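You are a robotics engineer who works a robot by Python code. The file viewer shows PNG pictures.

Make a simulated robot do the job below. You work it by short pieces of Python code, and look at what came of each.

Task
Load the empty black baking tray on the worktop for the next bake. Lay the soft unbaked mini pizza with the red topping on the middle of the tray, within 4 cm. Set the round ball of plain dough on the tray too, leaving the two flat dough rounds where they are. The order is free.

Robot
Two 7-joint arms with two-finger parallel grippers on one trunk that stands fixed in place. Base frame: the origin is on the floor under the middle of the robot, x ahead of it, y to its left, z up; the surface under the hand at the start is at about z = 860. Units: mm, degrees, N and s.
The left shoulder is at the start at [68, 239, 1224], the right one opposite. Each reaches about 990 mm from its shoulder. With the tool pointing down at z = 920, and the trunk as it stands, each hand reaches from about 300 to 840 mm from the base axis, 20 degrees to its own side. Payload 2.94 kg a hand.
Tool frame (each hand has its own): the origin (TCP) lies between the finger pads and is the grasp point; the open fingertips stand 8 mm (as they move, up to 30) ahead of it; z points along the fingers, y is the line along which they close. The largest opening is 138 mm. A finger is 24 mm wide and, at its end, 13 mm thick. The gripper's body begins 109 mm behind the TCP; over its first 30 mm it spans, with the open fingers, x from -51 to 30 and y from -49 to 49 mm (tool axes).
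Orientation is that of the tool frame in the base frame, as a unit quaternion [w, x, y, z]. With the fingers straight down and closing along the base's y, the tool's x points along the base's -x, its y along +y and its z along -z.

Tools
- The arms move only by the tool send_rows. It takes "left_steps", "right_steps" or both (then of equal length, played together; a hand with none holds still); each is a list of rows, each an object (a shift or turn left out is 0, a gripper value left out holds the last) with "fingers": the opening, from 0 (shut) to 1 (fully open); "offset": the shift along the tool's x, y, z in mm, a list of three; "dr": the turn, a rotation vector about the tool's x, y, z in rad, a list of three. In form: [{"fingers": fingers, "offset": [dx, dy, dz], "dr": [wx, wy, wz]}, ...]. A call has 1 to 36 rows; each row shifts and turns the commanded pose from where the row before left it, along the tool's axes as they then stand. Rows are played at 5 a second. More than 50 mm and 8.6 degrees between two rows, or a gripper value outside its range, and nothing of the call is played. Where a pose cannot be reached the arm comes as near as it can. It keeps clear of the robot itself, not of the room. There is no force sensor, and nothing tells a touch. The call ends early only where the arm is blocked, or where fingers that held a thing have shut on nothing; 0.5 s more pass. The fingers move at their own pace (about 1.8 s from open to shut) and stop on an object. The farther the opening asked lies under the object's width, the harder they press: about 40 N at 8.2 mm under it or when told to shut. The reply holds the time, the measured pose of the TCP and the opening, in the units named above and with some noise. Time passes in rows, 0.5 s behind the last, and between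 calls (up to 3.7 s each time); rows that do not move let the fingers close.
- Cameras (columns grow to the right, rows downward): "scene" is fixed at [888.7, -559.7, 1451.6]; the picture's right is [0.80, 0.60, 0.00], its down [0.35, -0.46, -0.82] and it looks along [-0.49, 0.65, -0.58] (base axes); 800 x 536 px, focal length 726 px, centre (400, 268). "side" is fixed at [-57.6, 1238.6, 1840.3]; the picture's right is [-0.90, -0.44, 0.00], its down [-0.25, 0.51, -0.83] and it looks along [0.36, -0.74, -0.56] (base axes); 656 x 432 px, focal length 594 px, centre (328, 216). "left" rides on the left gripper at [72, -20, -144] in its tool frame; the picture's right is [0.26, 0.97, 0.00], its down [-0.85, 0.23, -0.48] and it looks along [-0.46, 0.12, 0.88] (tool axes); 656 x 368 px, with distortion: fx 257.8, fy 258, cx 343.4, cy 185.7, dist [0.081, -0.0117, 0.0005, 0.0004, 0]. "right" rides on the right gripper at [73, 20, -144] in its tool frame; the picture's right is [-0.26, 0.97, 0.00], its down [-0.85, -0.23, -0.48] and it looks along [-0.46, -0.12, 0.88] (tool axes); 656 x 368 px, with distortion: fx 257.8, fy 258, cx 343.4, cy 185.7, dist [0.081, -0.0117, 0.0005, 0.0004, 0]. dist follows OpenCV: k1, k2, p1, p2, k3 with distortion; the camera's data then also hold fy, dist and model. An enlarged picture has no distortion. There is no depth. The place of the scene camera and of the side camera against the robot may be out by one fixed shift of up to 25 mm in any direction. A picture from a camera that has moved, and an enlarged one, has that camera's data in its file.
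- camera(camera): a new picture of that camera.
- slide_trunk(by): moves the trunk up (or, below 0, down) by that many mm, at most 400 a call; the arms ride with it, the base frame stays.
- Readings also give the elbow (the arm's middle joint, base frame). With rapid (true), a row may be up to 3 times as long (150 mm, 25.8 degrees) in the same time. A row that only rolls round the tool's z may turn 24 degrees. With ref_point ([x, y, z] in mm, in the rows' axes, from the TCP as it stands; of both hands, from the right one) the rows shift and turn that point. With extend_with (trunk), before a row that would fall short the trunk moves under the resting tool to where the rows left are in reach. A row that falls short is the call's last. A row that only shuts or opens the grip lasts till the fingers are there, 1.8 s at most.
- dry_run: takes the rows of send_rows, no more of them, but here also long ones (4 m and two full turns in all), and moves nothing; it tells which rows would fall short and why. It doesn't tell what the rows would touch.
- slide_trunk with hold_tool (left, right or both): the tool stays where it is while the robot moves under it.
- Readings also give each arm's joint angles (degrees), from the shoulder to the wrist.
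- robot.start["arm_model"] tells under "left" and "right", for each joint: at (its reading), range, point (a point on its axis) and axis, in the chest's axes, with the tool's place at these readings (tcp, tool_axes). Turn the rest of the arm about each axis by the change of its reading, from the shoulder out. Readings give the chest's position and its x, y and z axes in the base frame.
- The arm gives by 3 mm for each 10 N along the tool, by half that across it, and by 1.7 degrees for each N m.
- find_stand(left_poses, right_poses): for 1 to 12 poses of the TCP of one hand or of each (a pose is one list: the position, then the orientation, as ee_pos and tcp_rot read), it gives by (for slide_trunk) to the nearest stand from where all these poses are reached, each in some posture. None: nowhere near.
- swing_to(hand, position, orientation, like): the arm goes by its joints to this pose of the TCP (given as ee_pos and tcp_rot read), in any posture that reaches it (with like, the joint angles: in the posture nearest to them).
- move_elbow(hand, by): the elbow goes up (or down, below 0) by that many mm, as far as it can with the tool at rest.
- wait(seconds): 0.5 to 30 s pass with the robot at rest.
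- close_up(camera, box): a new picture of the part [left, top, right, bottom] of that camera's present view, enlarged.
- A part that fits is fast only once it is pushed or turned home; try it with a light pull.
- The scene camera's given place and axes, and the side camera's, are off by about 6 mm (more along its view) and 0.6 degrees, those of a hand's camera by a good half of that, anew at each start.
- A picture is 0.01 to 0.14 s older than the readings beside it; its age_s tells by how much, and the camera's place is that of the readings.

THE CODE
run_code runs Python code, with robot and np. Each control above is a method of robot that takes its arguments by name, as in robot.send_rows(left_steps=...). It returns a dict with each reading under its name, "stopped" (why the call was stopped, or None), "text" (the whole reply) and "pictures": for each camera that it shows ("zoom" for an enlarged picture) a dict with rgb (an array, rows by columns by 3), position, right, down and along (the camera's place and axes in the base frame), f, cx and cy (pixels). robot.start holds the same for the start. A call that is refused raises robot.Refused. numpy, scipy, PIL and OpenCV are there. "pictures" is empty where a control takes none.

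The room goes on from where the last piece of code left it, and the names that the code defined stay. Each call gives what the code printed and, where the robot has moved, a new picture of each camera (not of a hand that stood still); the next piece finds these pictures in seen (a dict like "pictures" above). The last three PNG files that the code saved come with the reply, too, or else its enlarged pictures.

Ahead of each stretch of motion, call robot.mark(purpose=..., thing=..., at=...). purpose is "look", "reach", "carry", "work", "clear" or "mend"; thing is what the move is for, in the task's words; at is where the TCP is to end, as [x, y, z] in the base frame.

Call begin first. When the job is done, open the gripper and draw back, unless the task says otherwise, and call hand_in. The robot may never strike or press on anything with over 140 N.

Request:
begin()

```text
The code runs in /workdir/runs/start0.
clock: 0.0
left_ee_pos: [633.2, 353.6, 1156.8]
left_tcp_rot: [0.0, 0.001, 1.0, -0.001]
left_grip_width: 137.7
left_joint angles: [117.5, -3.2, 100.8, 89.1, 75.5, 103.8, 115.7]
left_elbow: [400.8, 92.5, 1324.9]
right_ee_pos: [520.8, -193.0, 1193.1]
right_tcp_rot: [0.0, 0.0, 1.0, 0.0]
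right_grip_width: 137.9
right_joint angles: [101.4, 65.4, -65.1, 90.4, -71.7, 107.2, -128.8]
right_elbow: [343.1, -472.1, 1337.2]
trunk travel left (down, up): [-368.0, 367.0]
chest position: [26.6, 0.6, 1197.2]
chest axes: [[0.9972, -0.0002, -0.0746], [0.0002, 1.0, 0.0001], [0.0746, -0.0001, 0.9972]]
at 0 s; pictures: scene, right, left, side
```

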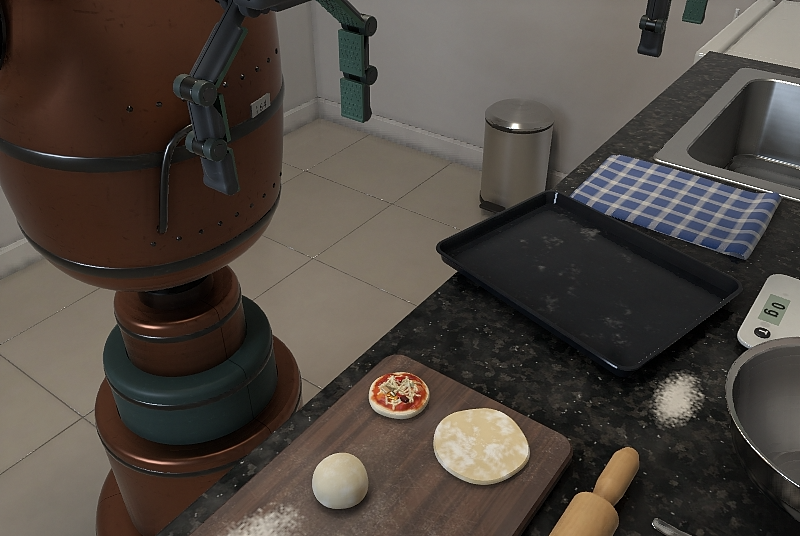

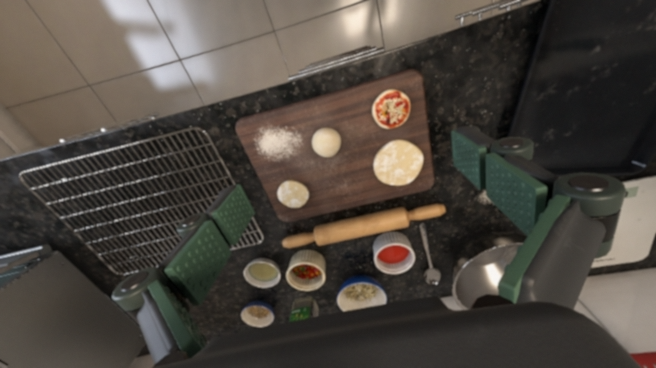

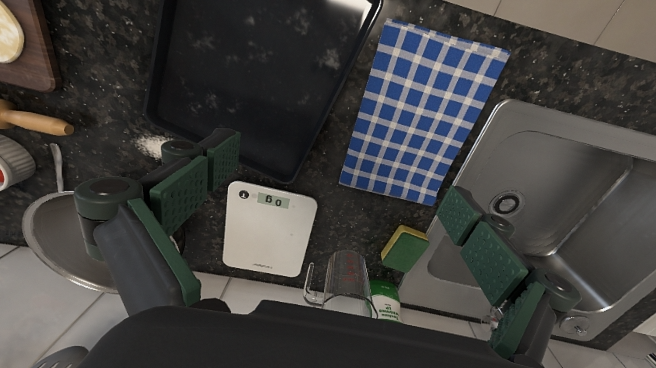

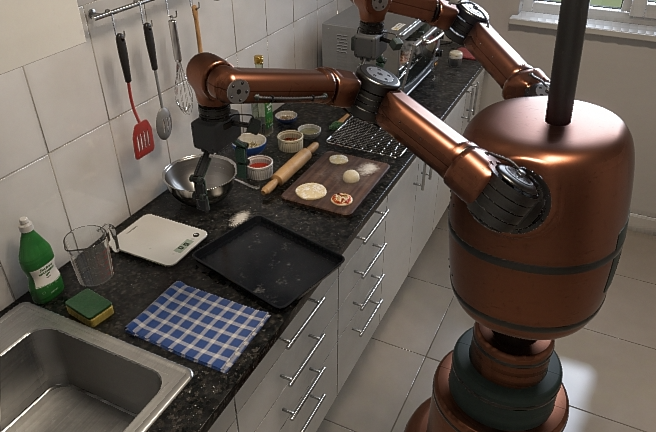

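```python
print(robot.start.keys())
for k,v in robot.start['pictures'].items():
    print(k,{a:b for a,b in v.items() if a!='rgb'})
print(robot.start['arm_model'])
from PIL import Image
z1=robot.close_up(camera='scene',box=[340,345,480,439])
z2=robot.close_up(camera='right',box=[290,65,450,195])
z3=robot.close_up(camera='side',box=[270,140,400,225])
for z in (z1,z2,z3):
    print(z['text'],{a:b for a,b in z['pictures']['zoom'].items() if a!='rgb'}, z['pictures']['zoom']['rgb'].shape)
```

```text
dict_keys(['stopped', 'text', 'clock', 'left_ee_pos', 'left_tcp_rot', 'left_grip_width', 'left_joint angles', 'left_elbow', 'right_ee_pos', 'right_tcp_rot', 'right_grip_width', 'right_joint angles', 'right_elbow', 'trunk travel left (down, up)', 'chest position', 'chest axes', 'pictures', 'arm_model'])
scene {'position': array([ 888.7, -559.7, 1451.6]), 'right': array([0.802 , 0.5973, 0.    ]), 'down': array([ 0.3457, -0.4641, -0.8155]), 'along': array([-0.4871,  0.654 , -0.5787]), 'f': 725.6, 'cx': 400.0, 'cy': 268.0, 'age_s': 0.086}
right {'position': array([ 448.4, -172.8, 1338.3]), 'right': array([2.621e-01, 9.650e-01, 1.000e-04]), 'down': array([ 0.8487, -0.2305,  0.4759]), 'along': array([ 0.4593, -0.1247, -0.8795]), 'f': 257.8, 'cx': 343.4, 'cy': 185.7, 'fy': 258.0, 'dist': array([ 0.081 , -0.0117,  0.0005,  0.0004,  0.    ]), 'model': 'radial', 'age_s': 0.025}
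left {'position': array([ 559.2,  332.8, 1301.7]), 'right': array([-2.612e-01,  9.653e-01, -8.000e-04]), 'down': array([0.8488, 0.2301, 0.476 ]), 'along': array([ 0.4596,  0.1236, -0.8794]), 'f': 257.8, 'cx': 343.4, 'cy': 185.7, 'fy': 258.0, 'dist': array([ 0.081 , -0.0117,  0.0005,  0.0004,  0.    ]), 'model': 'radial', 'age_s': 0.034}
side {'position': array([ -57.6, 1238.6, 1840.3]), 'right': array([-0.8987, -0.4386,  0.    ]), 'down': array([-0.2469,  0.506 , -0.8264]), 'along': array([ 0.3624, -0.7427, -0.563 ]), 'f': 593.5, 'cx': 328.0, 'cy': 216.0, 'age_s': 0.107}
{'left': {'at': [117.5, -3.25, 100.78, 89.12, 75.46, 103.81, 115.7], 'range': [[-66.0, 170.0], [-23.0, 147.0], [-147.0, 147.0], [2.0, 144.0], [-164.0, 164.0], [-115.0, 115.0], [-172.0, 172.0]], 'point': [[19.5, 175.1, 0.1], [38.9, 239.6, 30.6], [132.2, 187.8, 65.5], [362.4, 94.8, 155.2], [433.2, 176.4, 194.8], [586.7, 353.5, 262.5], [590.9, 353.5, 207.7]], 'axis': [[0.0001, -0.9554, -0.2954], [-0.462, -0.262, 0.8473], [-0.8311, 0.4614, -0.3105], [-0.3959, -0.0989, 0.9129], [-0.4032, -0.8745, -0.2696], [-0.898, 0.4348, -0.0674], [-0.0748, 0.0001, 0.9972]], 'slides': [False, False, False, False, False, False, False], 'tcp': [606.0, 353.4, 6.3], 'tool_axes': [[-0.9972, 0.0013, -0.0748], [0.0013, 1.0, 0.0], [0.0748, -0.0001, -0.9972]]}, 'right': {'at': [101.38, 65.43, -65.12, 90.42, -71.72, 107.23, -128.82], 'range': [[-66.0, 170.0], [-23.0, 147.0], [-147.0, 147.0], [2.0, 144.0], [-164.0, 164.0], [-115.0, 115.0], [-172.0, 172.0]], 'point': [[19.5, -174.8, 0.1], [40.9, -241.0, 25.1], [114.3, -316.7, 64.0], [303.7, -469.9, 165.7], [388.2, -408.8, 214.4], [472.6, -193.0, 290.7], [476.7, -193.0, 235.9]], 'axis': [[-0.0001, -0.9553, 0.2956], [0.1976, -0.2898, -0.9365], [0.6528, -0.6738, 0.3463], [-0.487, -0.0231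, 0.8731], [0.5755, 0.7434, 0.3407], [-0.7766, 0.6274, -0.0573], [0.0744, 0.0011, -0.9972]], 'slides': [False, False, False, False, False, False, False], 'tcp': [491.7, -192.8, 34.4], 'tool_axes': [[-0.9972, 0.0008, -0.0744], [0.0007, 1.0, 0.0011], [0.0744, 0.0011, -0.9972]]}}
5.70 times; it has an f, cx and cy of its own {'position': array([ 888.7, -559.7, 1451.6]), 'right': array([0.802 , 0.5973, 0.    ]), 'down': array([ 0.3457, -0.4641, -0.8155]), 'along': array([-0.4871,  0.654 , -0.5787]), 'f': 4137.4, 'cx': 343.0, 'cy': -439.1, 'age_s': 0.086} (536, 800, 3)
2.92 times; it has an f, cx and cy of its own {'position': array([ 448.4, -172.8, 1338.3]), 'right': array([2.621e-01, 9.650e-01, 1.000e-04]), 'down': array([ 0.8487, -0.2305,  0.4759]), 'along': array([ 0.4593, -0.1247, -0.8795]), 'f': 752.0, 'cx': 252.2, 'cy': 345.8, 'age_s': 0.025} (373, 656, 3)
5.05 times; it has an f, cx and cy of its own {'position': array([ -57.6, 1238.6, 1840.3]), 'right': array([-0.8987, -0.4386,  0.    ]), 'down': array([-0.2469,  0.506 , -0.8264]), 'along': array([ 0.3624, -0.7427, -0.563 ]), 'f': 2994.7, 'cx': 292.7, 'cy': 385.0, 'age_s': 0.107} (432, 656, 3)
at 0 s; pictures: 002_zoom.png, 003_zoom.png, 004_zoom.png
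```

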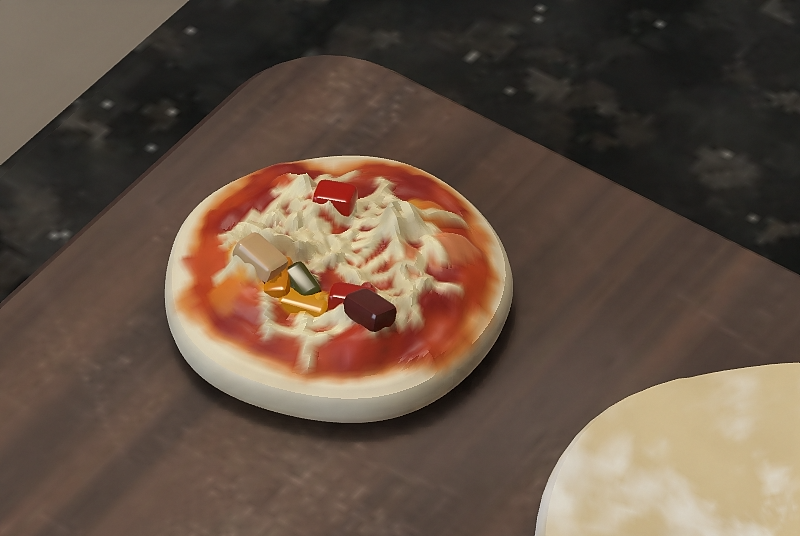

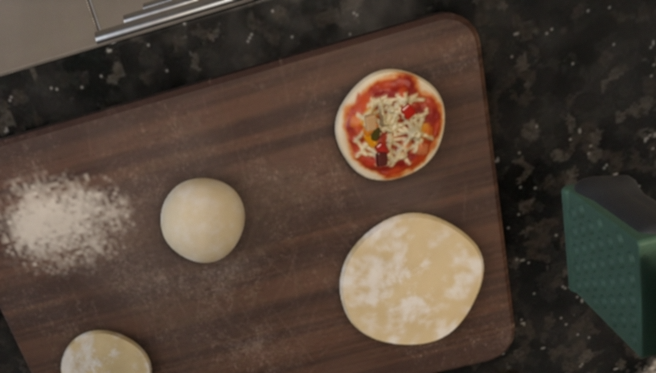

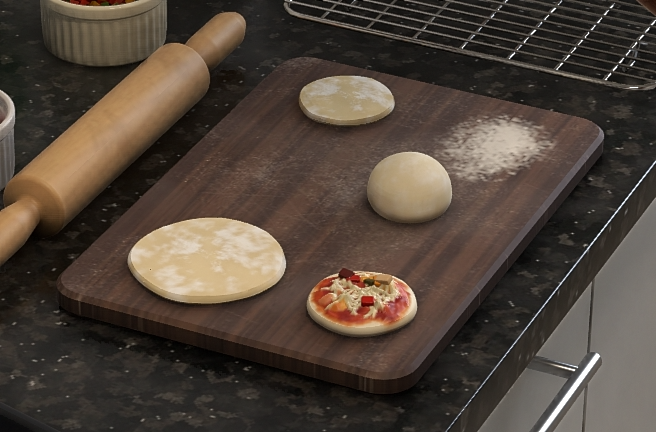

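```python
import cv2
from scipy.spatial.transform import Rotation as Rot
def ray(c,u,v):
    if 'dist' in c and c['dist'] is not None:
        K=np.array([[c['f'],0,c['cx']],[0,c.get('fy',c['f']),c['cy']],[0,0,1]])
        x,y=cv2.undistortPoints(np.array([[[u,v]]],float),K,np.array(c['dist'],float))[0,0]
    else:
        x,y=(u-c['cx'])/c['f'],(v-c['cy'])/c['f']
    d=np.array(c['right'])*x+np.array(c['down'])*y+np.array(c['along'])
    return np.array(c['position'],float),d/np.linalg.norm(d)
def onz(c,u,v,z):
    p,d=ray(c,u,v); return p+d*(z-p[2])/d[2]
def tri(*obs):
    A=np.zeros((3,3));b=np.zeros(3);rs=[]
    for c,u,v in obs:
        p,d=ray(c,u,v);M=np.eye(3)-np.outer(d,d);A+=M;b+=M@p;rs.append((p,M))
    X=np.linalg.solve(A,b)
    return X.round(1),[round(float(np.linalg.norm(M@(X-p))),1) for p,M in rs]
def proj(c,X):
    X=np.atleast_2d(np.array(X,float))-c['position']
    P=np.stack([X@c['right'],X@c['down'],X@c['along']],1)
    K=np.array([[c['f'],0,c['cx']],[0,c.get('fy',c['f']),c['cy']],[0,0,1]])
    d=np.array(c.get('dist',np.zeros(5)),float)
    return cv2.projectPoints(P,np.zeros(3),np.zeros(3),K,d)[0][:,0]
S0=robot.start['pictures']
Z1,Z2,Z3=[z['pictures']['zoom'] for z in (z1,z2,z3)]
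print('red piece',tri((Z1,335,192),(Z2,411,110),(Z3,367,300)), tri((Z1,335,192),(Z2,411,110)),tri((Z1,335,192),(Z3,367,300)))
print('dark piece',tri((Z1,371,304),(Z2,381,159),(Z3,346,272)))
print('ball',tri((S0['scene'],340,480),(Z2,202.5,220),(Z3,409,187)))
print('flat',tri((S0['scene'],481,443),(Z2,412,279),(Z3,206,256)))
z4=robot.close_up(camera='scene',box=[275,440,409,530])
z5=robot.close_up(camera='scene',box=[420,170,760,390])
z6=robot.close_up(camera='side',box=[185,205,355,315])
Z4,Z5,Z6=[z['pictures']['zoom'] for z in (z4,z5,z6)]
```

```text
red piece (array([ 550.5, -105.8,  899.7]), [3.6, 4.5, 3.5]) (array([ 552.1, -109.8,  908.4]), [0.3, 0.3]) (array([ 547.1, -101.9,  899. ]), [1.1, 1.1])
dark piece (array([ 573.7, -126.8,  901. ]), [3.6, 4.5, 3.6])
ball (array([ 583.7, -240.8,  895.2]), [2.7, 3.3, 2.7])
flat (array([ 662.4, -120.8,  889.1]), [2.4, 2.9, 2.1])
at 0 s; pictures: 005_zoom.png, 006_zoom.png, 007_zoom.png
```

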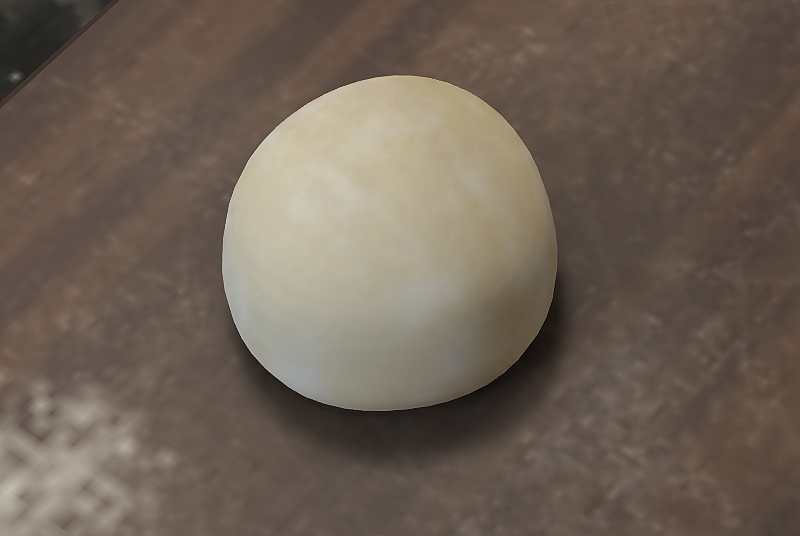

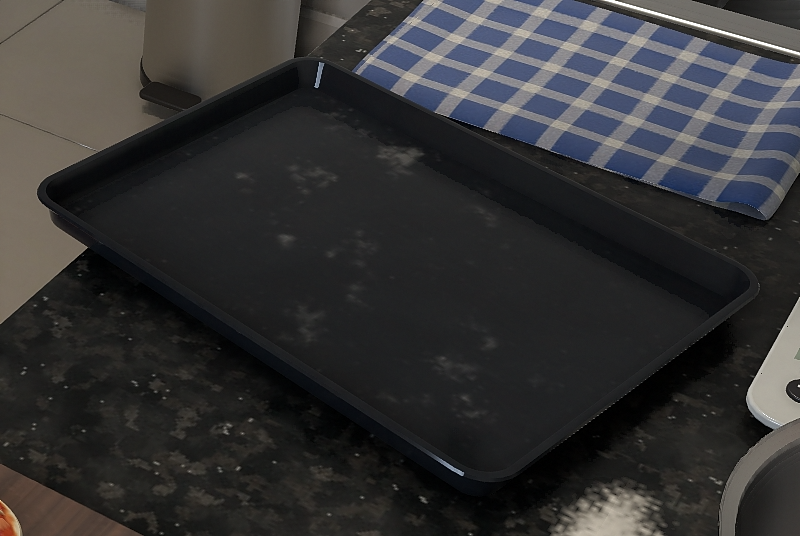

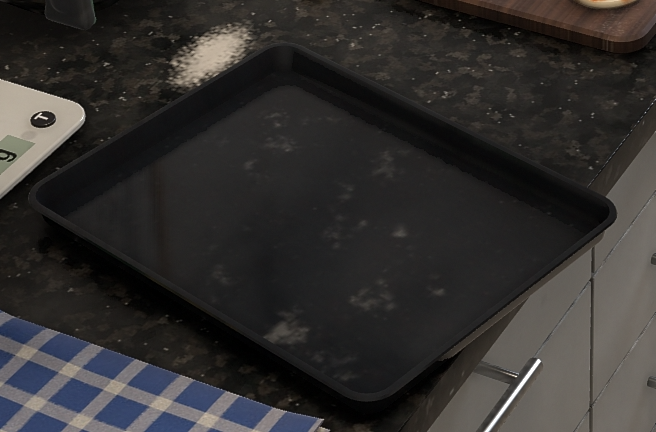

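```python
print('corners')
for a,b in [((38,192),(617,211)),((313,57),(369,402)),((759,284),(29,197)),((490,481),(280,42))]:
    print(tri((Z5,*a),(Z6,*b)))
print('flour marks')
for a,b in [((285,241),(401,232)),((242,177),(439,292)),((399,157),(288,330))]:
    print(tri((Z5,*a),(Z6,*b)))
z7=robot.close_up(camera='left',box=[120,0,400,200])
z8=robot.close_up(camera='right',box=[470,0,656,200])
z9=robot.close_up(camera='left',box=[0,0,170,180])
Z7,Z8,Z9=[z['pictures']['zoom'] for z in (z7,z8,z9)]
```

```text
corners
(array([428.6, 142.7, 891.3]), [0.3, 0.3])
(array([485.2, 379.1, 895. ]), [1.7, 1.7])
(array([793.6, 301.5, 890.8]), [2.7, 2.7])
(array([737.7,  68.2, 890. ]), [0.6, 0.6])
flour marks
(array([558.5, 207.3, 874.3]), [0.5, 0.5])
(array([505.9, 251.3, 875.1]), [0.5, 0.5])
(array([574. , 327.3, 876.7]), [1.1, 1.1])
at 0 s; pictures: 008_zoom.png, 009_zoom.png, 010_zoom.png
```

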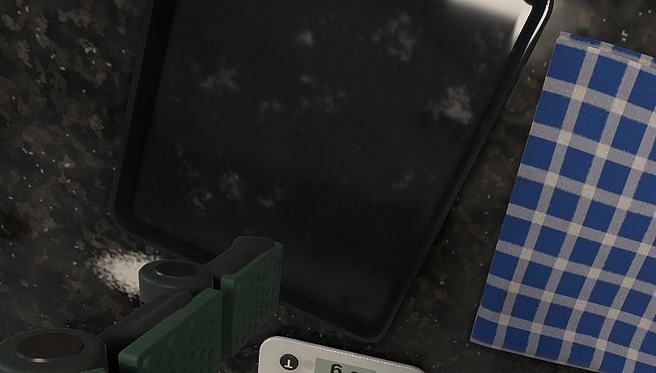

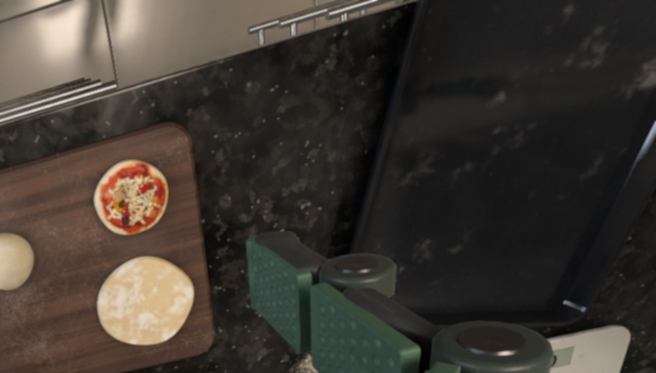

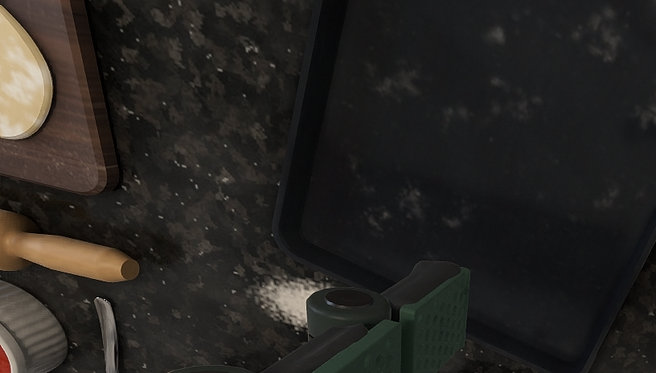

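```python
def cu(cam,box):
    c=robot.close_up(camera=cam,box=box)['pictures']['zoom']; c['name']=cam; return c
for c,n in ((Z1,'scene'),(Z2,'right'),(Z3,'side'),(Z4,'scene'),(Z5,'scene'),(Z6,'side'),(Z7,'left'),(Z8,'right'),(Z9,'left')): c['name']=n
for n in S0: S0[n]['name']=n
Za=cu('right',[360,85,425,135])
Zb=cu('side',[315,180,370,216])
Zc=cu('scene',[140,0,420,210])
```

```text
at 0 s; pictures: 011_zoom.png, 012_zoom.png, 013_zoom.png
```

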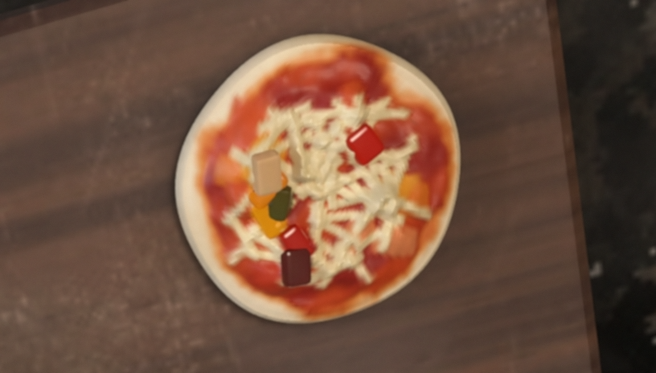

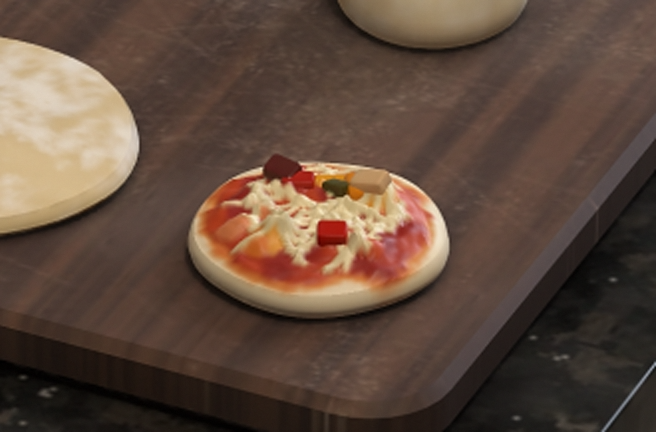

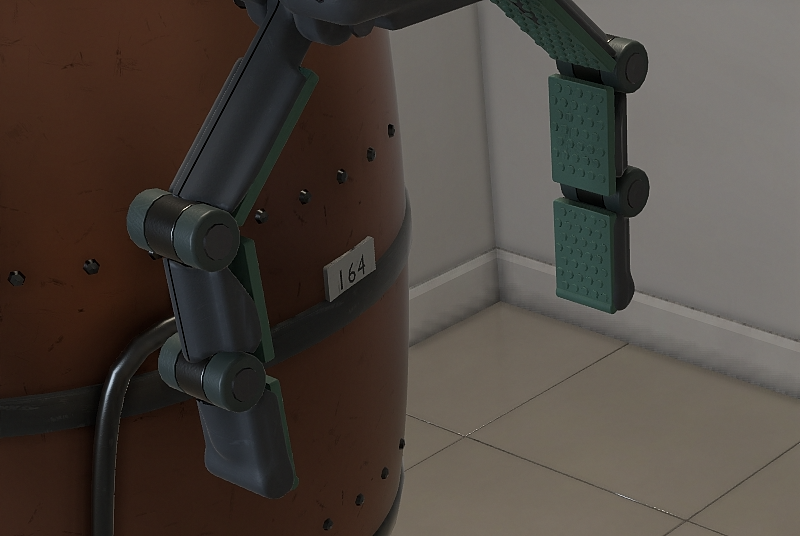

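```python
Zd=cu('scene',[610,0,744,90])
Ze=cu('side',[170,130,280,220])
Zf=cu('right',[420,100,540,200])
print(proj(Zc,[[520.8,-124,1185.1],[520.8,-262,1185.1]]))
print(proj(Zd,[[633.2,422.5,1148.8],[633.2,284.7,1148.8]]))
print(proj(Ze,[[633.2,422.5,1148.8],[633.2,284.7,1148.8]]))
print(proj(Zf,[[520.8-12,-124,1185.1],[520.8+12,-124,1185.1]]))
```

```text
[[602.03942995 348.3845949 ]
 [295.16937364 515.62364049]]
[[501.47952751 232.65032134]
 [269.22951123 412.81269476]]
[[221.29654624 385.2475262 ]
 [394.63852856 240.00552458]]
[[220.35863995 114.18052116]
 [231.17816243 246.3997962 ]]
at 0 s; pictures: 014_zoom.png, 015_zoom.png, 016_zoom.png
```

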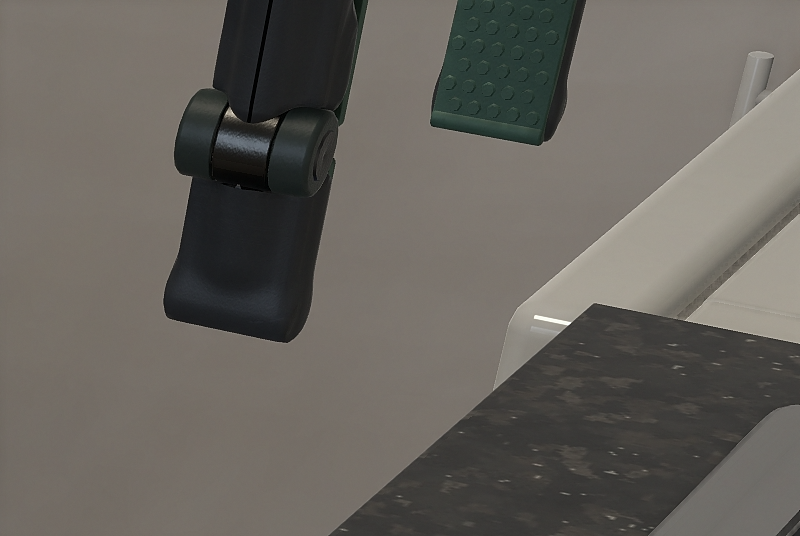

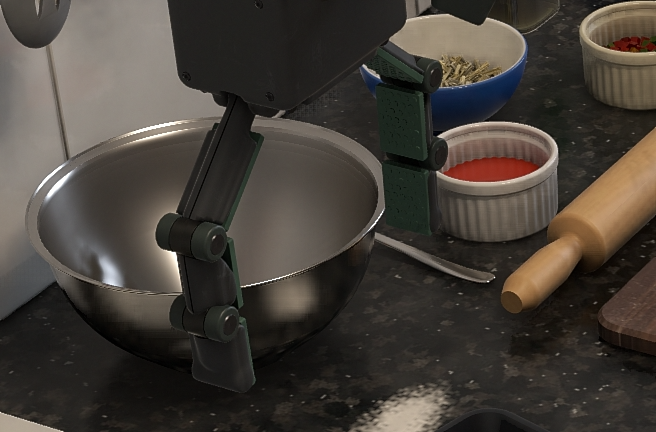

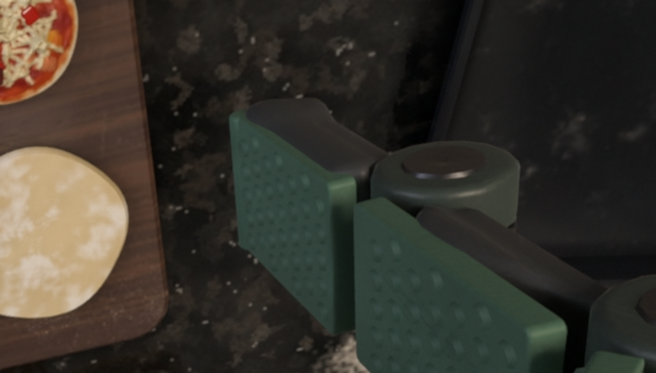

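```python
from scipy.optimize import least_squares
names=['scene','side','right','left']
def corr(c,P):
    n=c['name'];i=names.index(n)
    t=P[6*i:6*i+3];r=P[6*i+3:6*i+6]
    R=np.stack([c['right'],c['down'],c['along']],1)
    R2=R@Rot.from_rotvec(np.radians(r)).as_matrix()
    pos=np.array(c['position'])+R@t+(P[24:27] if i<2 else 0)
    d=dict(c);d.update(position=pos,right=R2[:,0],down=R2[:,1],along=R2[:,2]);return d
pts={
 'red':[(Z1,335,191),(Za,365,143),(Zb,332,226)],
 'dark':[(Z1,372,302),(Za,296,267),(Zb,283,161)],
 'tan':[(Z1,262,250),(Za,265,171),(Zb,371,176)],
 'green':[(Z1,304,275),(Za,280,203),(Zb,336,184)],
 'fA':[(Z5,285,241),(Z6,401,232),(Z7,305,38),(Z8,555,95)],
 'fC':[(Z5,399,157),(Z6,288,330),(Z7,455,104)],
 'T':[(S0['scene'],762,333),(Z6,42,119),(Z7,290,361)],
 'pin':[(Ze,511,302),(Z9,130,269)],
 'ball':[(Z4,390,243),(Z2,202.5,220),(Z3,409,187)],
}
known=[(Zc,584,305,[520.8,-124,1185.1]),(Zd,486,136,[633.2,422.5,1148.8]),(Ze,407,231,[633.2,284.7,1148.8]),(Zf,234,181,[520.8,-124,1185.1])]
def ba():
    keys=list(pts)
    X0=np.concatenate([np.zeros(27)]+[tri(*pts[k])[0] for k in keys])
    def err(c,u,v,X,P):
        p,d=ray(corr(c,P),u,v);w=X-p;return w-d*(w@d)
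    def res(x):
        P=x[:27];r=[]
        for i in range(4):
            s=1 if i<2 else .55
            r+=list(P[6*i:6*i+3]/(np.array([4,4,7])*s));r+=list(P[6*i+3:6*i+6]/(.45*s))
        r+=list(P[24:27]/12)
        for j,k in enumerate(keys):
            X=x[27+3*j:30+3*j]
            for c,u,v in pts[k]: r+=list(err(c,u,v,X,P)/(2 if k in('ball','fC') else .7))
        for c,u,v,X in known: r+=list(err(c,u,v,np.array(X),P)/1.)
        return np.array(r)
    s=least_squares(res,X0)
    cov=np.linalg.inv(s.jac.T@s.jac)
    print('cost',s.cost,'\n',s.x[:24].reshape(4,6).round(2),s.x[24:27].round(1))
    for j,k in enumerate(keys): print(k,s.x[27+3*j:30+3*j].round(1),np.sqrt(np.diag(cov)[27+3*j:30+3*j]).round(1),[round(float(np.linalg.norm(err(c,u,v,s.x[27+3*j:30+3*j],s.x[:27]))),1) for c,u,v in pts[k]])
    print([err(c,u,v,np.array(X),s.x[:27]).round(1) for c,u,v,X in known])
    return s.x[:27]
P=ba()
C=lambda c:corr(c,P)
cs=[]
for a,b in [((38,192),(617,211)),((313,57),(369,402)),((759,284),(29,197)),((490,481),(280,42))]:
    t=tri((C(Z5),*a),(C(Z6),*b));print(t);cs.append(t[0])
print(np.mean(cs,0))
```

```text
cost 128.79405155772204 
 [[-3.570e+00  7.400e-01 -2.710e+00  1.100e-01 -1.700e-01  3.500e-01]
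 [-4.510e+00  2.210e+00 -9.300e-01  5.500e-01  3.600e-01 -4.100e-01]
 [ 1.170e+01 -3.800e+00  3.015e+01 -2.000e-02 -9.700e-01 -1.670e+00]
 [-2.700e-01  4.500e-01 -2.740e+00 -1.000e-01 -1.100e-01  8.000e-02]] [ 11.    2.4 -15.8]
red [ 558.4 -113.6  894.2] [1.1 1.3 1.9] [1.1, 1.3, 0.7]
dark [ 580.8 -132.6  895.4] [1.2 1.3 1.9] [0.7, 1.0, 0.5]
tan [ 558.2 -135.3  896.7] [1.2 1.3 1.9] [0.6, 0.7, 0.4]
green [ 566.3 -133.1  893.3] [1.2 1.3 1.9] [0.6, 0.8, 0.5]
fA [568.9 199.5 866.9] [1.2 1.3 1.5] [2.7, 1.5, 0.4, 3.7]
fC [583.6 318.2 866.1] [1.7 2.  2.2] [0.5, 0.4, 0.2]
T [847.8 214.7 878.9] [1.5 1.5 1.5] [0.4, 0.6, 0.5]
pin [794.3 -49.9 883.7] [4.2 6.3 5.6] [0.2, 0.2]
ball [ 591.7 -244.4  889.8] [1.7 2.1 2.9] [3.5, 4.7, 2.8]
[array([0.1, 0.5, 0.7]), array([-0.1, -0.9, -3. ]), array([-0.4,  0.5, -1.1]), array([1.3, 2.1, 1.3])]
(array([439.2, 133. , 883.1]), [0.2, 0.2])
(array([495.2, 370.3, 884.2]), [1.3, 1.3])
(array([802.6, 292.3, 879.6]), [1.0, 1.0])
(array([747.3,  57.9, 881.8]), [0.6, 0.6])
[621.075 213.375 882.175]
at 0 s; pictures: none, as the robot has not moved
```

```python
np.set_printoptions(suppress=True,precision=2)
pts['fA']=pts['fA'][:3]
P=ba()
print(proj(C(Z8),[[568.9,199.5,866.9],[583.6,318.2,866.1],[794,-50,884]]))
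im=np.clip(Z8['rgb'].astype(float)*2.5,0,255).astype(np.uint8)
Image.fromarray(im).resize((1312,746)).save('a.png')
im=np.clip(Z7['rgb'].astype(float)*2.5,0,255).astype(np.uint8)
Image.fromarray(im).resize((1312,746)).save('b.png')
```

```text
cost 3.222552467286378 
 [[-0.36  0.92  0.14 -0.53 -0.24  0.22]
 [-1.27  0.17 -0.73  0.05  0.17 -0.11]
 [-0.67  0.08  0.85  0.    0.    0.01]
 [ 0.34  0.66 -2.05 -0.08  0.02 -0.03]] [ 9.2  1.8 -7. ]
red [ 557.1 -109.4  889. ] [1.2 1.4 2.1] [0.2, 0.2, 0.1]
dark [ 580.2 -129.5  890.3] [1.2 1.4 2.1] [0.2, 0.1, 0.2]
tan [ 556.8 -132.   891.2] [1.2 1.4 2.1] [0.2, 0.2, 0.1]
green [ 565.3 -129.8  887.9] [1.2 1.4 2.1] [0.3, 0.3, 0.3]
fA [569.5 198.7 860.5] [1.3 1.3 1.6] [0.1, 0.3, 0.3]
fC [584.4 319.2 861.6] [1.8 2.  2.3] [0.6, 0.4, 0.7]
T [849.5 216.5 876.2] [1.5 1.5 1.5] [0.1, 0.1, 0.2]
pin [802.6 -59.9 869.7] [4.5 6.7 6.1] [0.1, 0.1]
ball [ 590.9 -245.2  883.7] [1.7 2.1 3. ] [0.6, 0.7, 0.6]
[array([-0.2,  0.1,  0.4]), array([ 0.1, -0. , -0.1]), array([ 0.2,  0.2, -0.1]), array([ 0. , -0.3, -0.1])]
[[505.52  97.41]
 [657.47  74.46]
 [233.69 390.79]]
at 0 s; pictures: a.png, b.png
```

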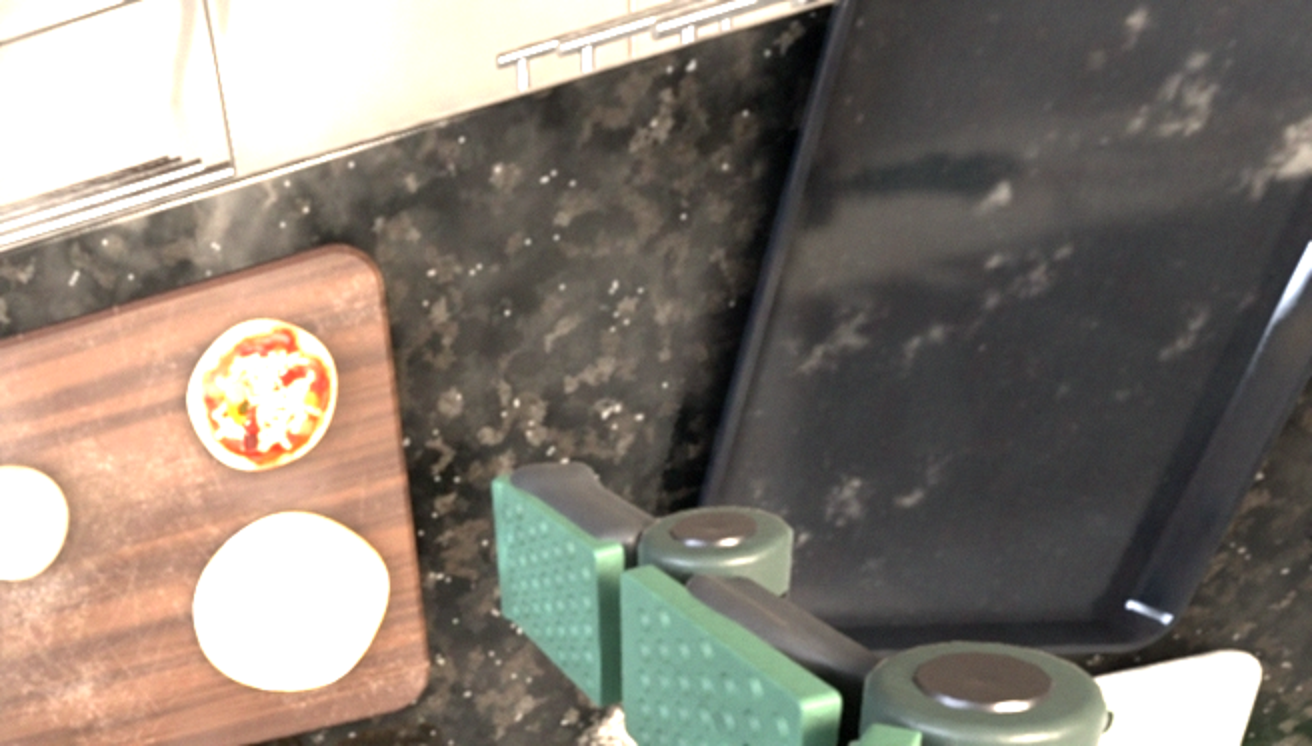

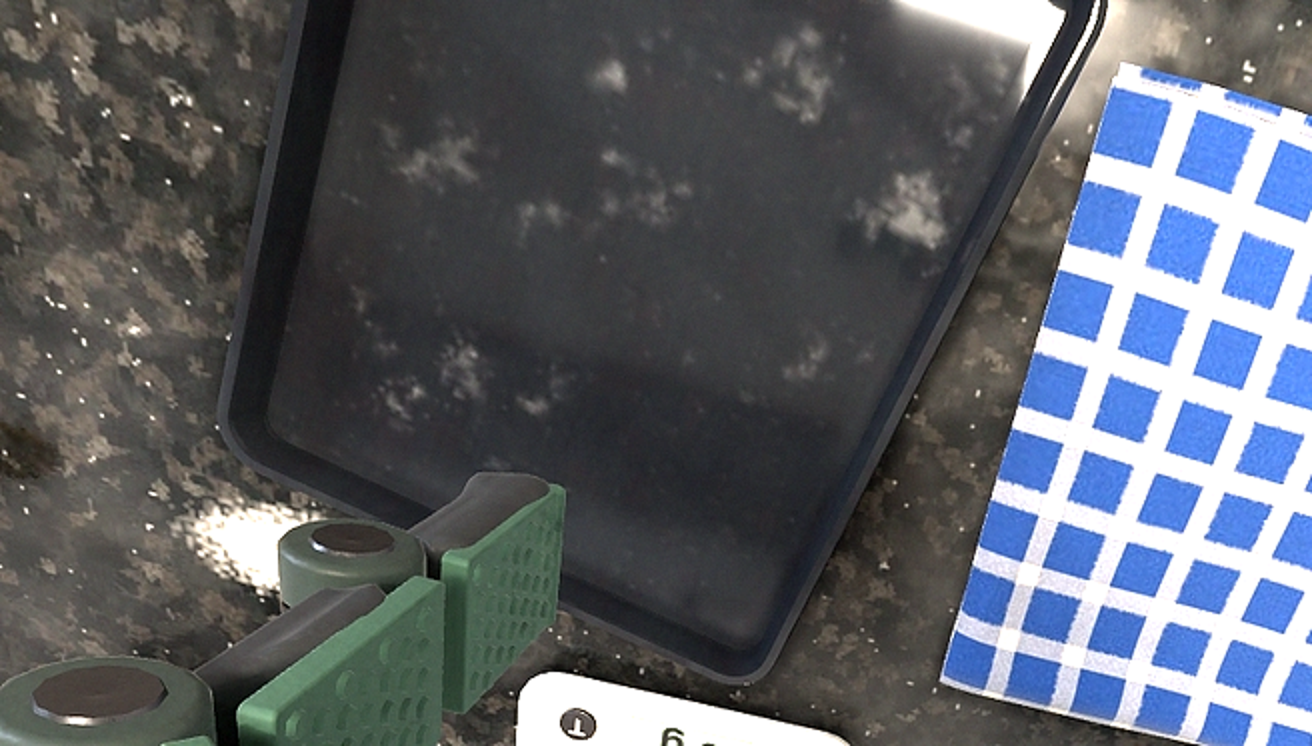

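```python
pts['fA'].append((Z8,500,97))
pts['fB']=[(Z5,242,177),(Z6,439,292),(Z8,568,10)]
P=ba()
cs=[]
for a,b in [((38,192),(617,211)),((313,57),(369,402)),((759,284),(29,197)),((490,481),(280,42))]:
    t=tri((C(Z5),*a),(C(Z6),*b));print(t);cs.append(t[0])
print('tray centre',np.mean(cs,0))
def outline(c,seed,thr=135):
    im=c['rgb'];m=(im.max(2)>thr).astype(np.uint8)
    m=cv2.morphologyEx(m,cv2.MORPH_CLOSE,np.ones((5,5),np.uint8))
    cn,_=cv2.findContours(m,cv2.RETR_EXTERNAL,cv2.CHAIN_APPROX_NONE)
    for k in cn:
        if cv2.pointPolygonTest(k,seed,False)>0: return k[:,0]
def widths(c,o,z):
    X=np.array([onz(c,u,v,z) for u,v in o])[:,:2]
    for a in range(0,180,15):
        d=np.array([np.cos(np.radians(a)),np.sin(np.radians(a))]);s=X@d
        n=np.array([-d[1],d[0]])
        print(a,round(s.max()-s.min(),1),'ends',X[s>s.max()-.4].mean(0).round(1),X[s<s.min()+.4].mean(0).round(1))
    M=cv2.moments(X.astype(np.float32));print('centre',M['m10']/M['m00'],M['m01']/M['m00'])
    return X
Xp=widths(C(Za),outline(Za,(320,180)),880)
Zg=cu('right',[295,118,360,168])
Xb=widths(C(Zg),outline(Zg,(320,180),125),885)
Zh=cu('scene',[470,400,604,490])
Zi=cu('side',[275,180,365,225])
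```

```text
cost 3.9055621768117366 
 [[-0.31  0.88  0.07 -0.54 -0.26  0.21]
 [-1.25  0.18 -0.63  0.04  0.18 -0.12]
 [-0.52  0.05  1.17  0.01 -0.03  0.05]
 [ 0.47  0.65 -2.12 -0.08  0.03 -0.02]] [ 9.4  1.9 -6.8]
red [ 557.2 -109.5  889. ] [1.2 1.3 1.8] [0.2, 0.2, 0.1]
dark [ 580.3 -129.5  890.2] [1.2 1.3 1.8] [0.2, 0.1, 0.2]
tan [ 556.9 -132.   891.1] [1.2 1.3 1.9] [0.2, 0.2, 0.1]
green [ 565.3 -129.8  887.8] [1.2 1.3 1.9] [0.3, 0.3, 0.3]
fA [569.3 199.  860.6] [1.2 1.3 1.5] [0.3, 0.2, 0.3, 0.4]
fC [584.4 319.3 861.6] [1.7 1.9 2.2] [0.6, 0.5, 0.8]
T [849.5 216.7 876.2] [1.5 1.5 1.5] [0.1, 0.2, 0.2]
pin [802.3 -59.4 870. ] [4.3 6.4 5.8] [0.1, 0.1]
ball [ 590.9 -245.3  883.6] [1.7 2.1 2.8] [0.6, 0.8, 0.6]
fB [516.8 242.2 860.5] [1.3 1.4 1.5] [0.4, 0.1, 0.3]
[array([-0.2,  0.1,  0.4]), array([ 0.2,  0. , -0.1]), array([ 0.1,  0.1, -0.1]), array([-0. , -0.2, -0.1])]
(array([439.1, 134. , 877.9]), [0.2, 0.2])
(array([496.3, 370.1, 879.1]), [0.8, 0.8])
(array([804.2, 294.1, 876.5]), [0.9, 0.9])
(array([748. ,  60.7, 877.9]), [0.0, 0.0])
tray centre [621.9  214.73 877.85]
0 65.0 ends [ 597.3 -121. ] [ 532.6 -120.5]
15 65.0 ends [ 595.9 -109.9] [ 533.5 -126.8]
30 64.8 ends [ 593.  -102.7] [ 537.  -134.9]
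45 65.0 ends [588.8 -97.2] [ 544. -144.]
60 65.2 ends [582.9 -92.8] [ 550.4 -148.9]
75 65.2 ends [573.2 -88.9] [ 556.3 -151.5]
90 65.1 ends [564.  -87.6] [ 563.3 -152.3]
105 64.7 ends [556.9 -88.5] [ 572.6 -150.9]
120 64.7 ends [551.1 -90.9] [ 583.3 -146.6]
135 64.7 ends [544.2 -96.3] [ 589.6 -141.9]
150 64.8 ends [ 537.  -105.8] [ 593.4 -136.9]
165 64.9 ends [ 533.7 -113.7] [ 596.2 -130.3]
centre 565.4233649286692 -120.00930608639295
0 55.0 ends [ 618.3 -245.5] [ 563.7 -244.5]
15 54.4 ends [ 617.7 -240.2] [ 564.5 -250.5]
30 53.0 ends [ 615.1 -234.4] [ 567.  -256.7]
45 52.1 ends [ 609.7 -227.5] [ 571.5 -262.4]
60 52.0 ends [ 602.2 -221.7] [ 577.7 -267.1]
75 52.5 ends [ 594.8 -218.7] [ 584.4 -269.9]
90 53.8 ends [ 587.9 -217.6] [ 592. -271.]
105 54.8 ends [ 581.6 -218.4] [ 597.8 -270.3]
120 55.0 ends [ 576.3 -220.6] [ 604.3 -267.6]
135 55.1 ends [ 572.1 -223.9] [ 610.9 -262.5]
150 55.1 ends [ 567.9 -229.4] [ 615.3 -256.8]
165 54.9 ends [ 564.8 -237.2] [ 617.5 -251.4]
centre 590.6264060778711 -244.46052529060708
at 0 s; pictures: 017_zoom.png, 018_zoom.png, 019_zoom.png
```

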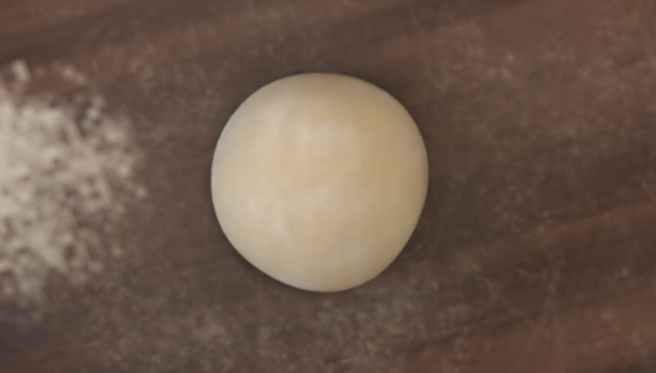

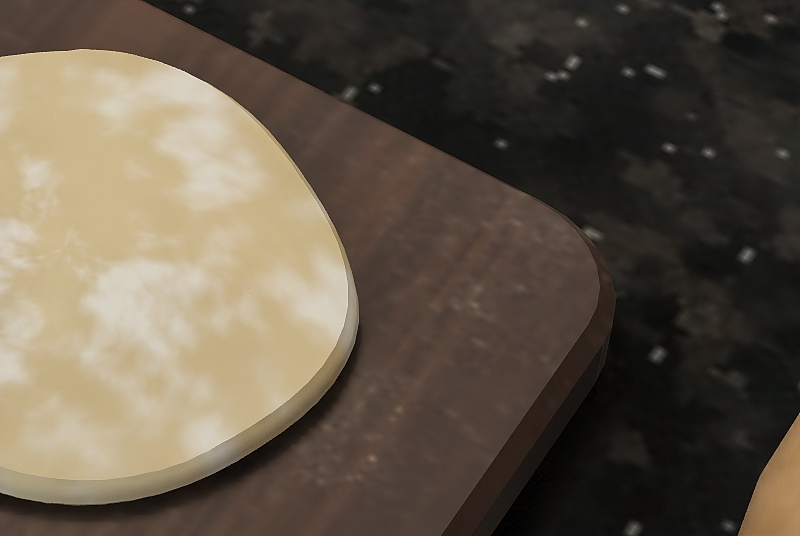

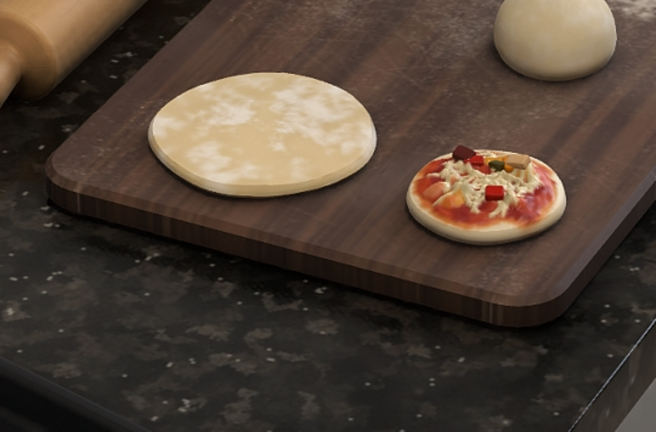

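```python
def rect(c,x0,x1,y0,y1,z,s=.25):
    xs=np.arange(x0,x1,s);ys=np.arange(y0,y1,s)
    G=np.stack(list(np.meshgrid(xs,ys,indexing='ij'))+[np.full((len(xs),len(ys)),z)],-1).reshape(-1,3)
    X=G-c['position'];w=X@c['along']
    if 'dist' in c: uv=proj(c,G)
    else: uv=np.stack([X@c['right']/w*c['f']+c['cx'],X@c['down']/w*c['f']+c['cy']],1)
    uv=uv.reshape(len(xs),len(ys),2).astype(np.float32)-.5
    return cv2.remap(c['rgb'],uv[...,0],uv[...,1],cv2.INTER_LINEAR)
def hp(im,a=3,b=12):
    g=im.astype(np.float32).mean(2);return cv2.GaussianBlur(g,(0,0),a)-cv2.GaussianBlur(g,(0,0),b)
def sweep(c1,c2,box,zs):
    r=[]
    for z in zs:
        a=hp(rect(c1,*box,z));b=hp(rect(c2,*box,z));r.append(np.corrcoef(a.ravel(),b.ravel())[0,1])
    i=np.argmax(r);return zs[i],round(r[i],2)
Zj=cu('scene',[320,340,560,500])
zs=np.arange(862,885,.5)
for box in [(525,620,-205,-160),(525,610,-82,-60),(600,700,-215,-180)]:
    print(box,sweep(C(Zj),C(Z3),box,zs),sweep(C(Zj),C(Z2),box,zs),sweep(C(Z3),C(Z2),box,zs))
zs=np.arange(850,870,.5)
box=(530,640,-35,0)
print(sweep(C(Zj),C(Zi),box,zs),sweep(C(Zj),C(Z2),box,zs))
Image.fromarray(np.hstack([rect(C(c),500,640,-180,-40,882) for c in (Z1,Zb,Za)])).save('a.png')
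```

```text
(525, 620, -205, -160) (np.float64(872.5), np.float64(0.32)) (np.float64(873.5), np.float64(0.7)) (np.float64(873.5), np.float64(0.33))
(525, 610, -82, -60) (np.float64(873.0), np.float64(0.86)) (np.float64(873.0), np.float64(0.91)) (np.float64(873.0), np.float64(0.89))
(600, 700, -215, -180) (np.float64(872.0), np.float64(0.22)) (np.float64(873.0), np.float64(0.21)) (np.float64(872.0), np.float64(0.63))
(np.float64(857.0), np.float64(0.93)) (np.float64(857.5), np.float64(0.89))
at 0 s; pictures: a.png
```

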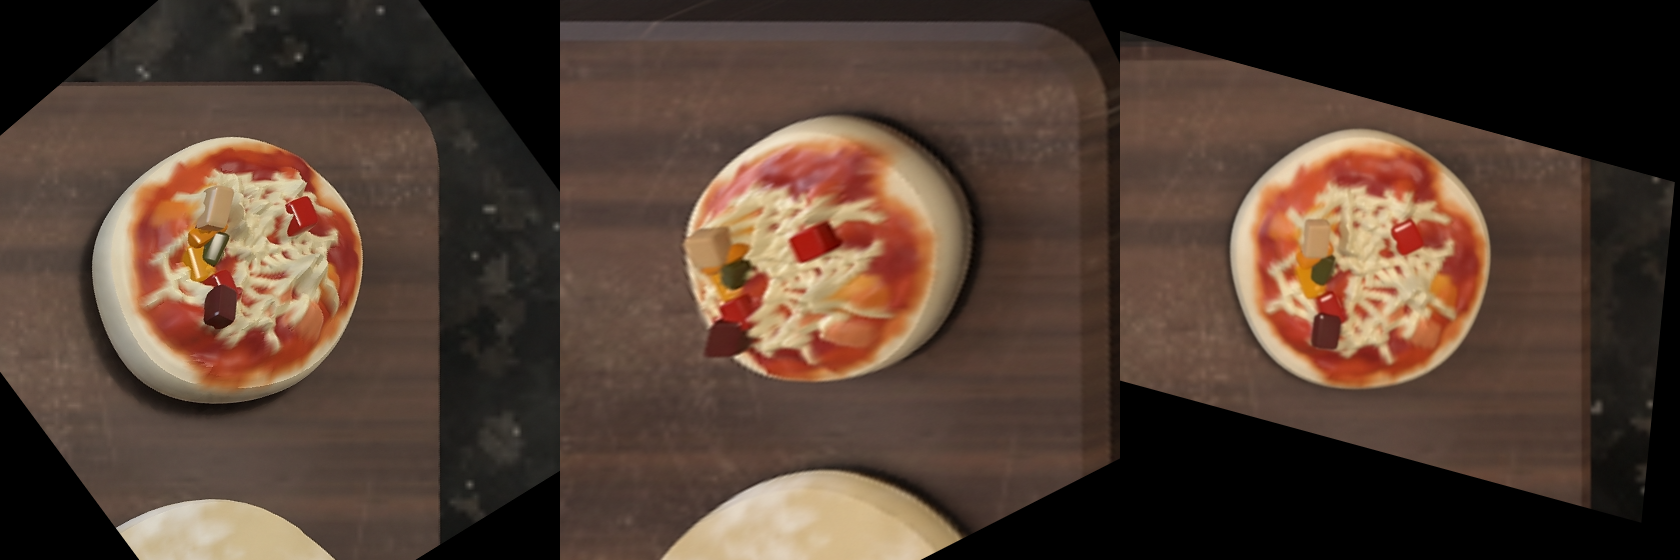

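```python
def Rq(q): return Rot.from_quat([q[1],q[2],q[3],q[0]])
def qR(R): q=R.as_quat();return [q[3],q[0],q[1],q[2]]
DOWN=Rq([0,0,1,0])
def Ry(yaw): return Rot.from_euler('z',yaw,degrees=True)*DOWN
def mkrows(p0,R0,poses):
    rows=[];p=np.array(p0,float);R=R0
    for q,Rn,g in poses:
        q=np.array(q,float)
        r={'offset':[float(v) for v in R.inv().apply(q-p)],'dr':[float(v) for v in (R.inv()*Rn).as_rotvec()]}
        if g is not None: r['fingers']=float(g/138)
        rows.append(r);p=q;R=Rn
    return rows
st=robot.start
pR,RR=np.array(st['right_ee_pos']),Rq(st['right_tcp_rot'])
pL,RL=np.array(st['left_ee_pos']),Rq(st['left_tcp_rot'])
for y in (0,30):
    rows=mkrows(pR,RR,[([565,-120,960],Ry(0),None),([565,-120,900],Ry(0),None),([565,-120,950],Ry(0),None),([622,215,950],Ry(y),None),([622,215,887],Ry(y),None)])
    print(robot.dry_run(right_steps=rows)['text'])
    lrows=mkrows(pL,RL,[(pL,RL,None),(pL,RL,None),(pL+[-30,120,30],RL,None),(pL+[-30,120,30],RL,None),(pL+[-30,120,30],RL,None)])
    print(robot.dry_run(right_steps=rows,left_steps=lrows)['text'])
print(robot.find_stand(right_poses=[[565,-120,900,0,0,1,0],[622,215,887,0,0,1,0],[622,215,950,0,0,1,0],[591,-245,905,0,0,1,0]])['text'])
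```

```text
right hand would fall short: row 5 (row 5: the arm would meet the other arm; short by 52.0 mm and 0.0 degrees; another posture of the arm reaches the last pose; with extend_with the robot looks for a place from which the rows are in reach)
every row is in reach
right hand would fall short: row 5 (row 5: the arm would meet the other arm; short by 52.0 mm and 0.0 degrees; another posture of the arm reaches the last pose; with extend_with the robot looks for a place from which the rows are in reach)
every row is in reach
by: None
at 0 s; pictures: scene, side
```

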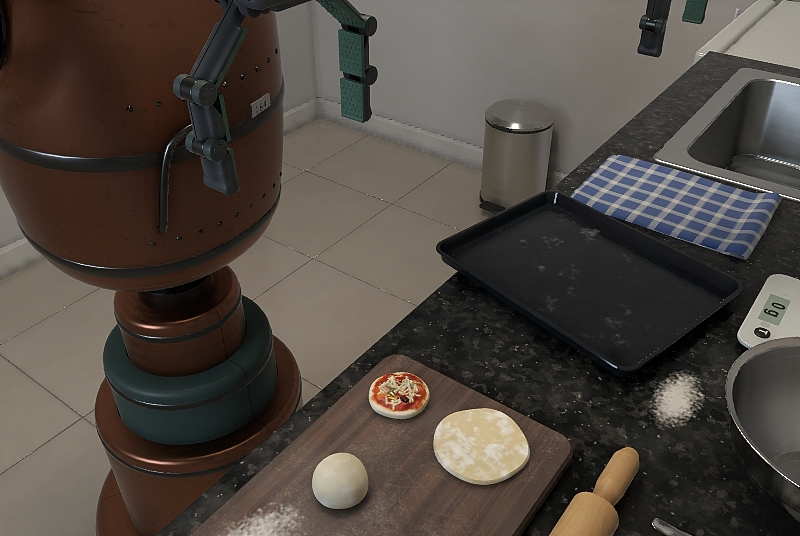

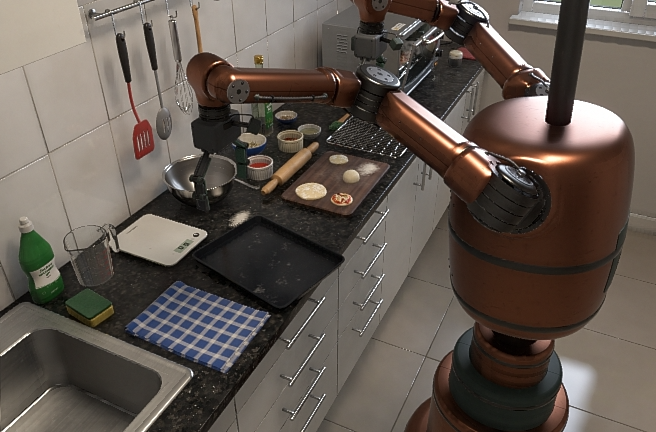

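```python
from scipy.interpolate import BSpline
def curve(ctrl,n):
    ctrl=np.array(ctrl,float);k=min(2,len(ctrl)-1)
    t=np.r_[[0]*k,np.linspace(0,1,len(ctrl)-k+1),[1]*k]
    X=BSpline(t,ctrl,k)(np.linspace(0,1,600))
    L=np.r_[0,np.cumsum(np.linalg.norm(np.diff(X,axis=0),axis=1))]
    s=(1-np.cos(np.pi*np.arange(1,n+1)/n))/2
    return np.stack([np.interp(s*L[-1],L,X[:,i]) for i in range(3)],1),s
def path(p0,R0,via,R1,n,g0=None,g1=None):
    X,s=curve([p0]+list(via),n);w=(R0.inv()*R1).as_rotvec()
    return [(X[i],R0*Rot.from_rotvec(w*s[i]),None if g1 is None else (g1 if g0 is None else g0+(g1-g0)*s[i])) for i in range(n)]
def go(poses,**kw):
    global pR,RR,last
    last=robot.send_rows(right_steps=mkrows(pR,RR,poses),**kw)
    print(last['text'])
    if last['stopped']: pR,RR=np.array(last['right_ee_pos']),Rq(last['right_tcp_rot'])
    else: pR,RR=np.array(poses[-1][0],float),poses[-1][1]
    return last
ps=path(pR,RR,[[565,-120,1040],[565.4,-120,935]],DOWN,12,None,82)
print(robot.dry_run(right_steps=mkrows(pR,RR,ps))['text'])
robot.mark(purpose='reach',thing='mini pizza with the red topping',at=[565,-120,901])
go(ps)
Zk=cu('scene',[320,290,480,430])
Zl=cu('right',[220,110,440,290])
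Zm=cu('side',[305,160,375,215])
```

```text
every row is in reach
clock: 2.9
left_ee_pos: [632.9, 353.5, 1157.0]
left_tcp_rot: [0.0, 0.001, 1.0, -0.001]
left_grip_width: 137.7
left_joint angles: [117.6, -3.3, 100.7, 89.2, 75.4, 103.9, 115.7]
left_elbow: [401.5, 93.2, 1324.0]
right_ee_pos: [565.8, -118.8, 936.8]
right_tcp_rot: [-0.001, 0.001, 1.0, 0.002]
right_grip_width: 81.9
right_joint angles: [85.8, 51.1, -76.7, 89.3, -87.2, 84.4, -124.3]
right_elbow: [399.9, -425.5, 1227.8]
right joints allow a turn about the tool's z of: [290.0, -40.0]
trunk travel left (down, up): [-368.0, 367.0]
chest position: [26.8, -0.1, 1197.0]
chest axes: [[0.9972, 0.0, -0.0749], [0.0, 1.0, 0.0001], [0.0749, -0.0001, 0.9972]]
at 3 s; pictures: scene, right, side, 029_zoom.png, 030_zoom.png, 031_zoom.png
```

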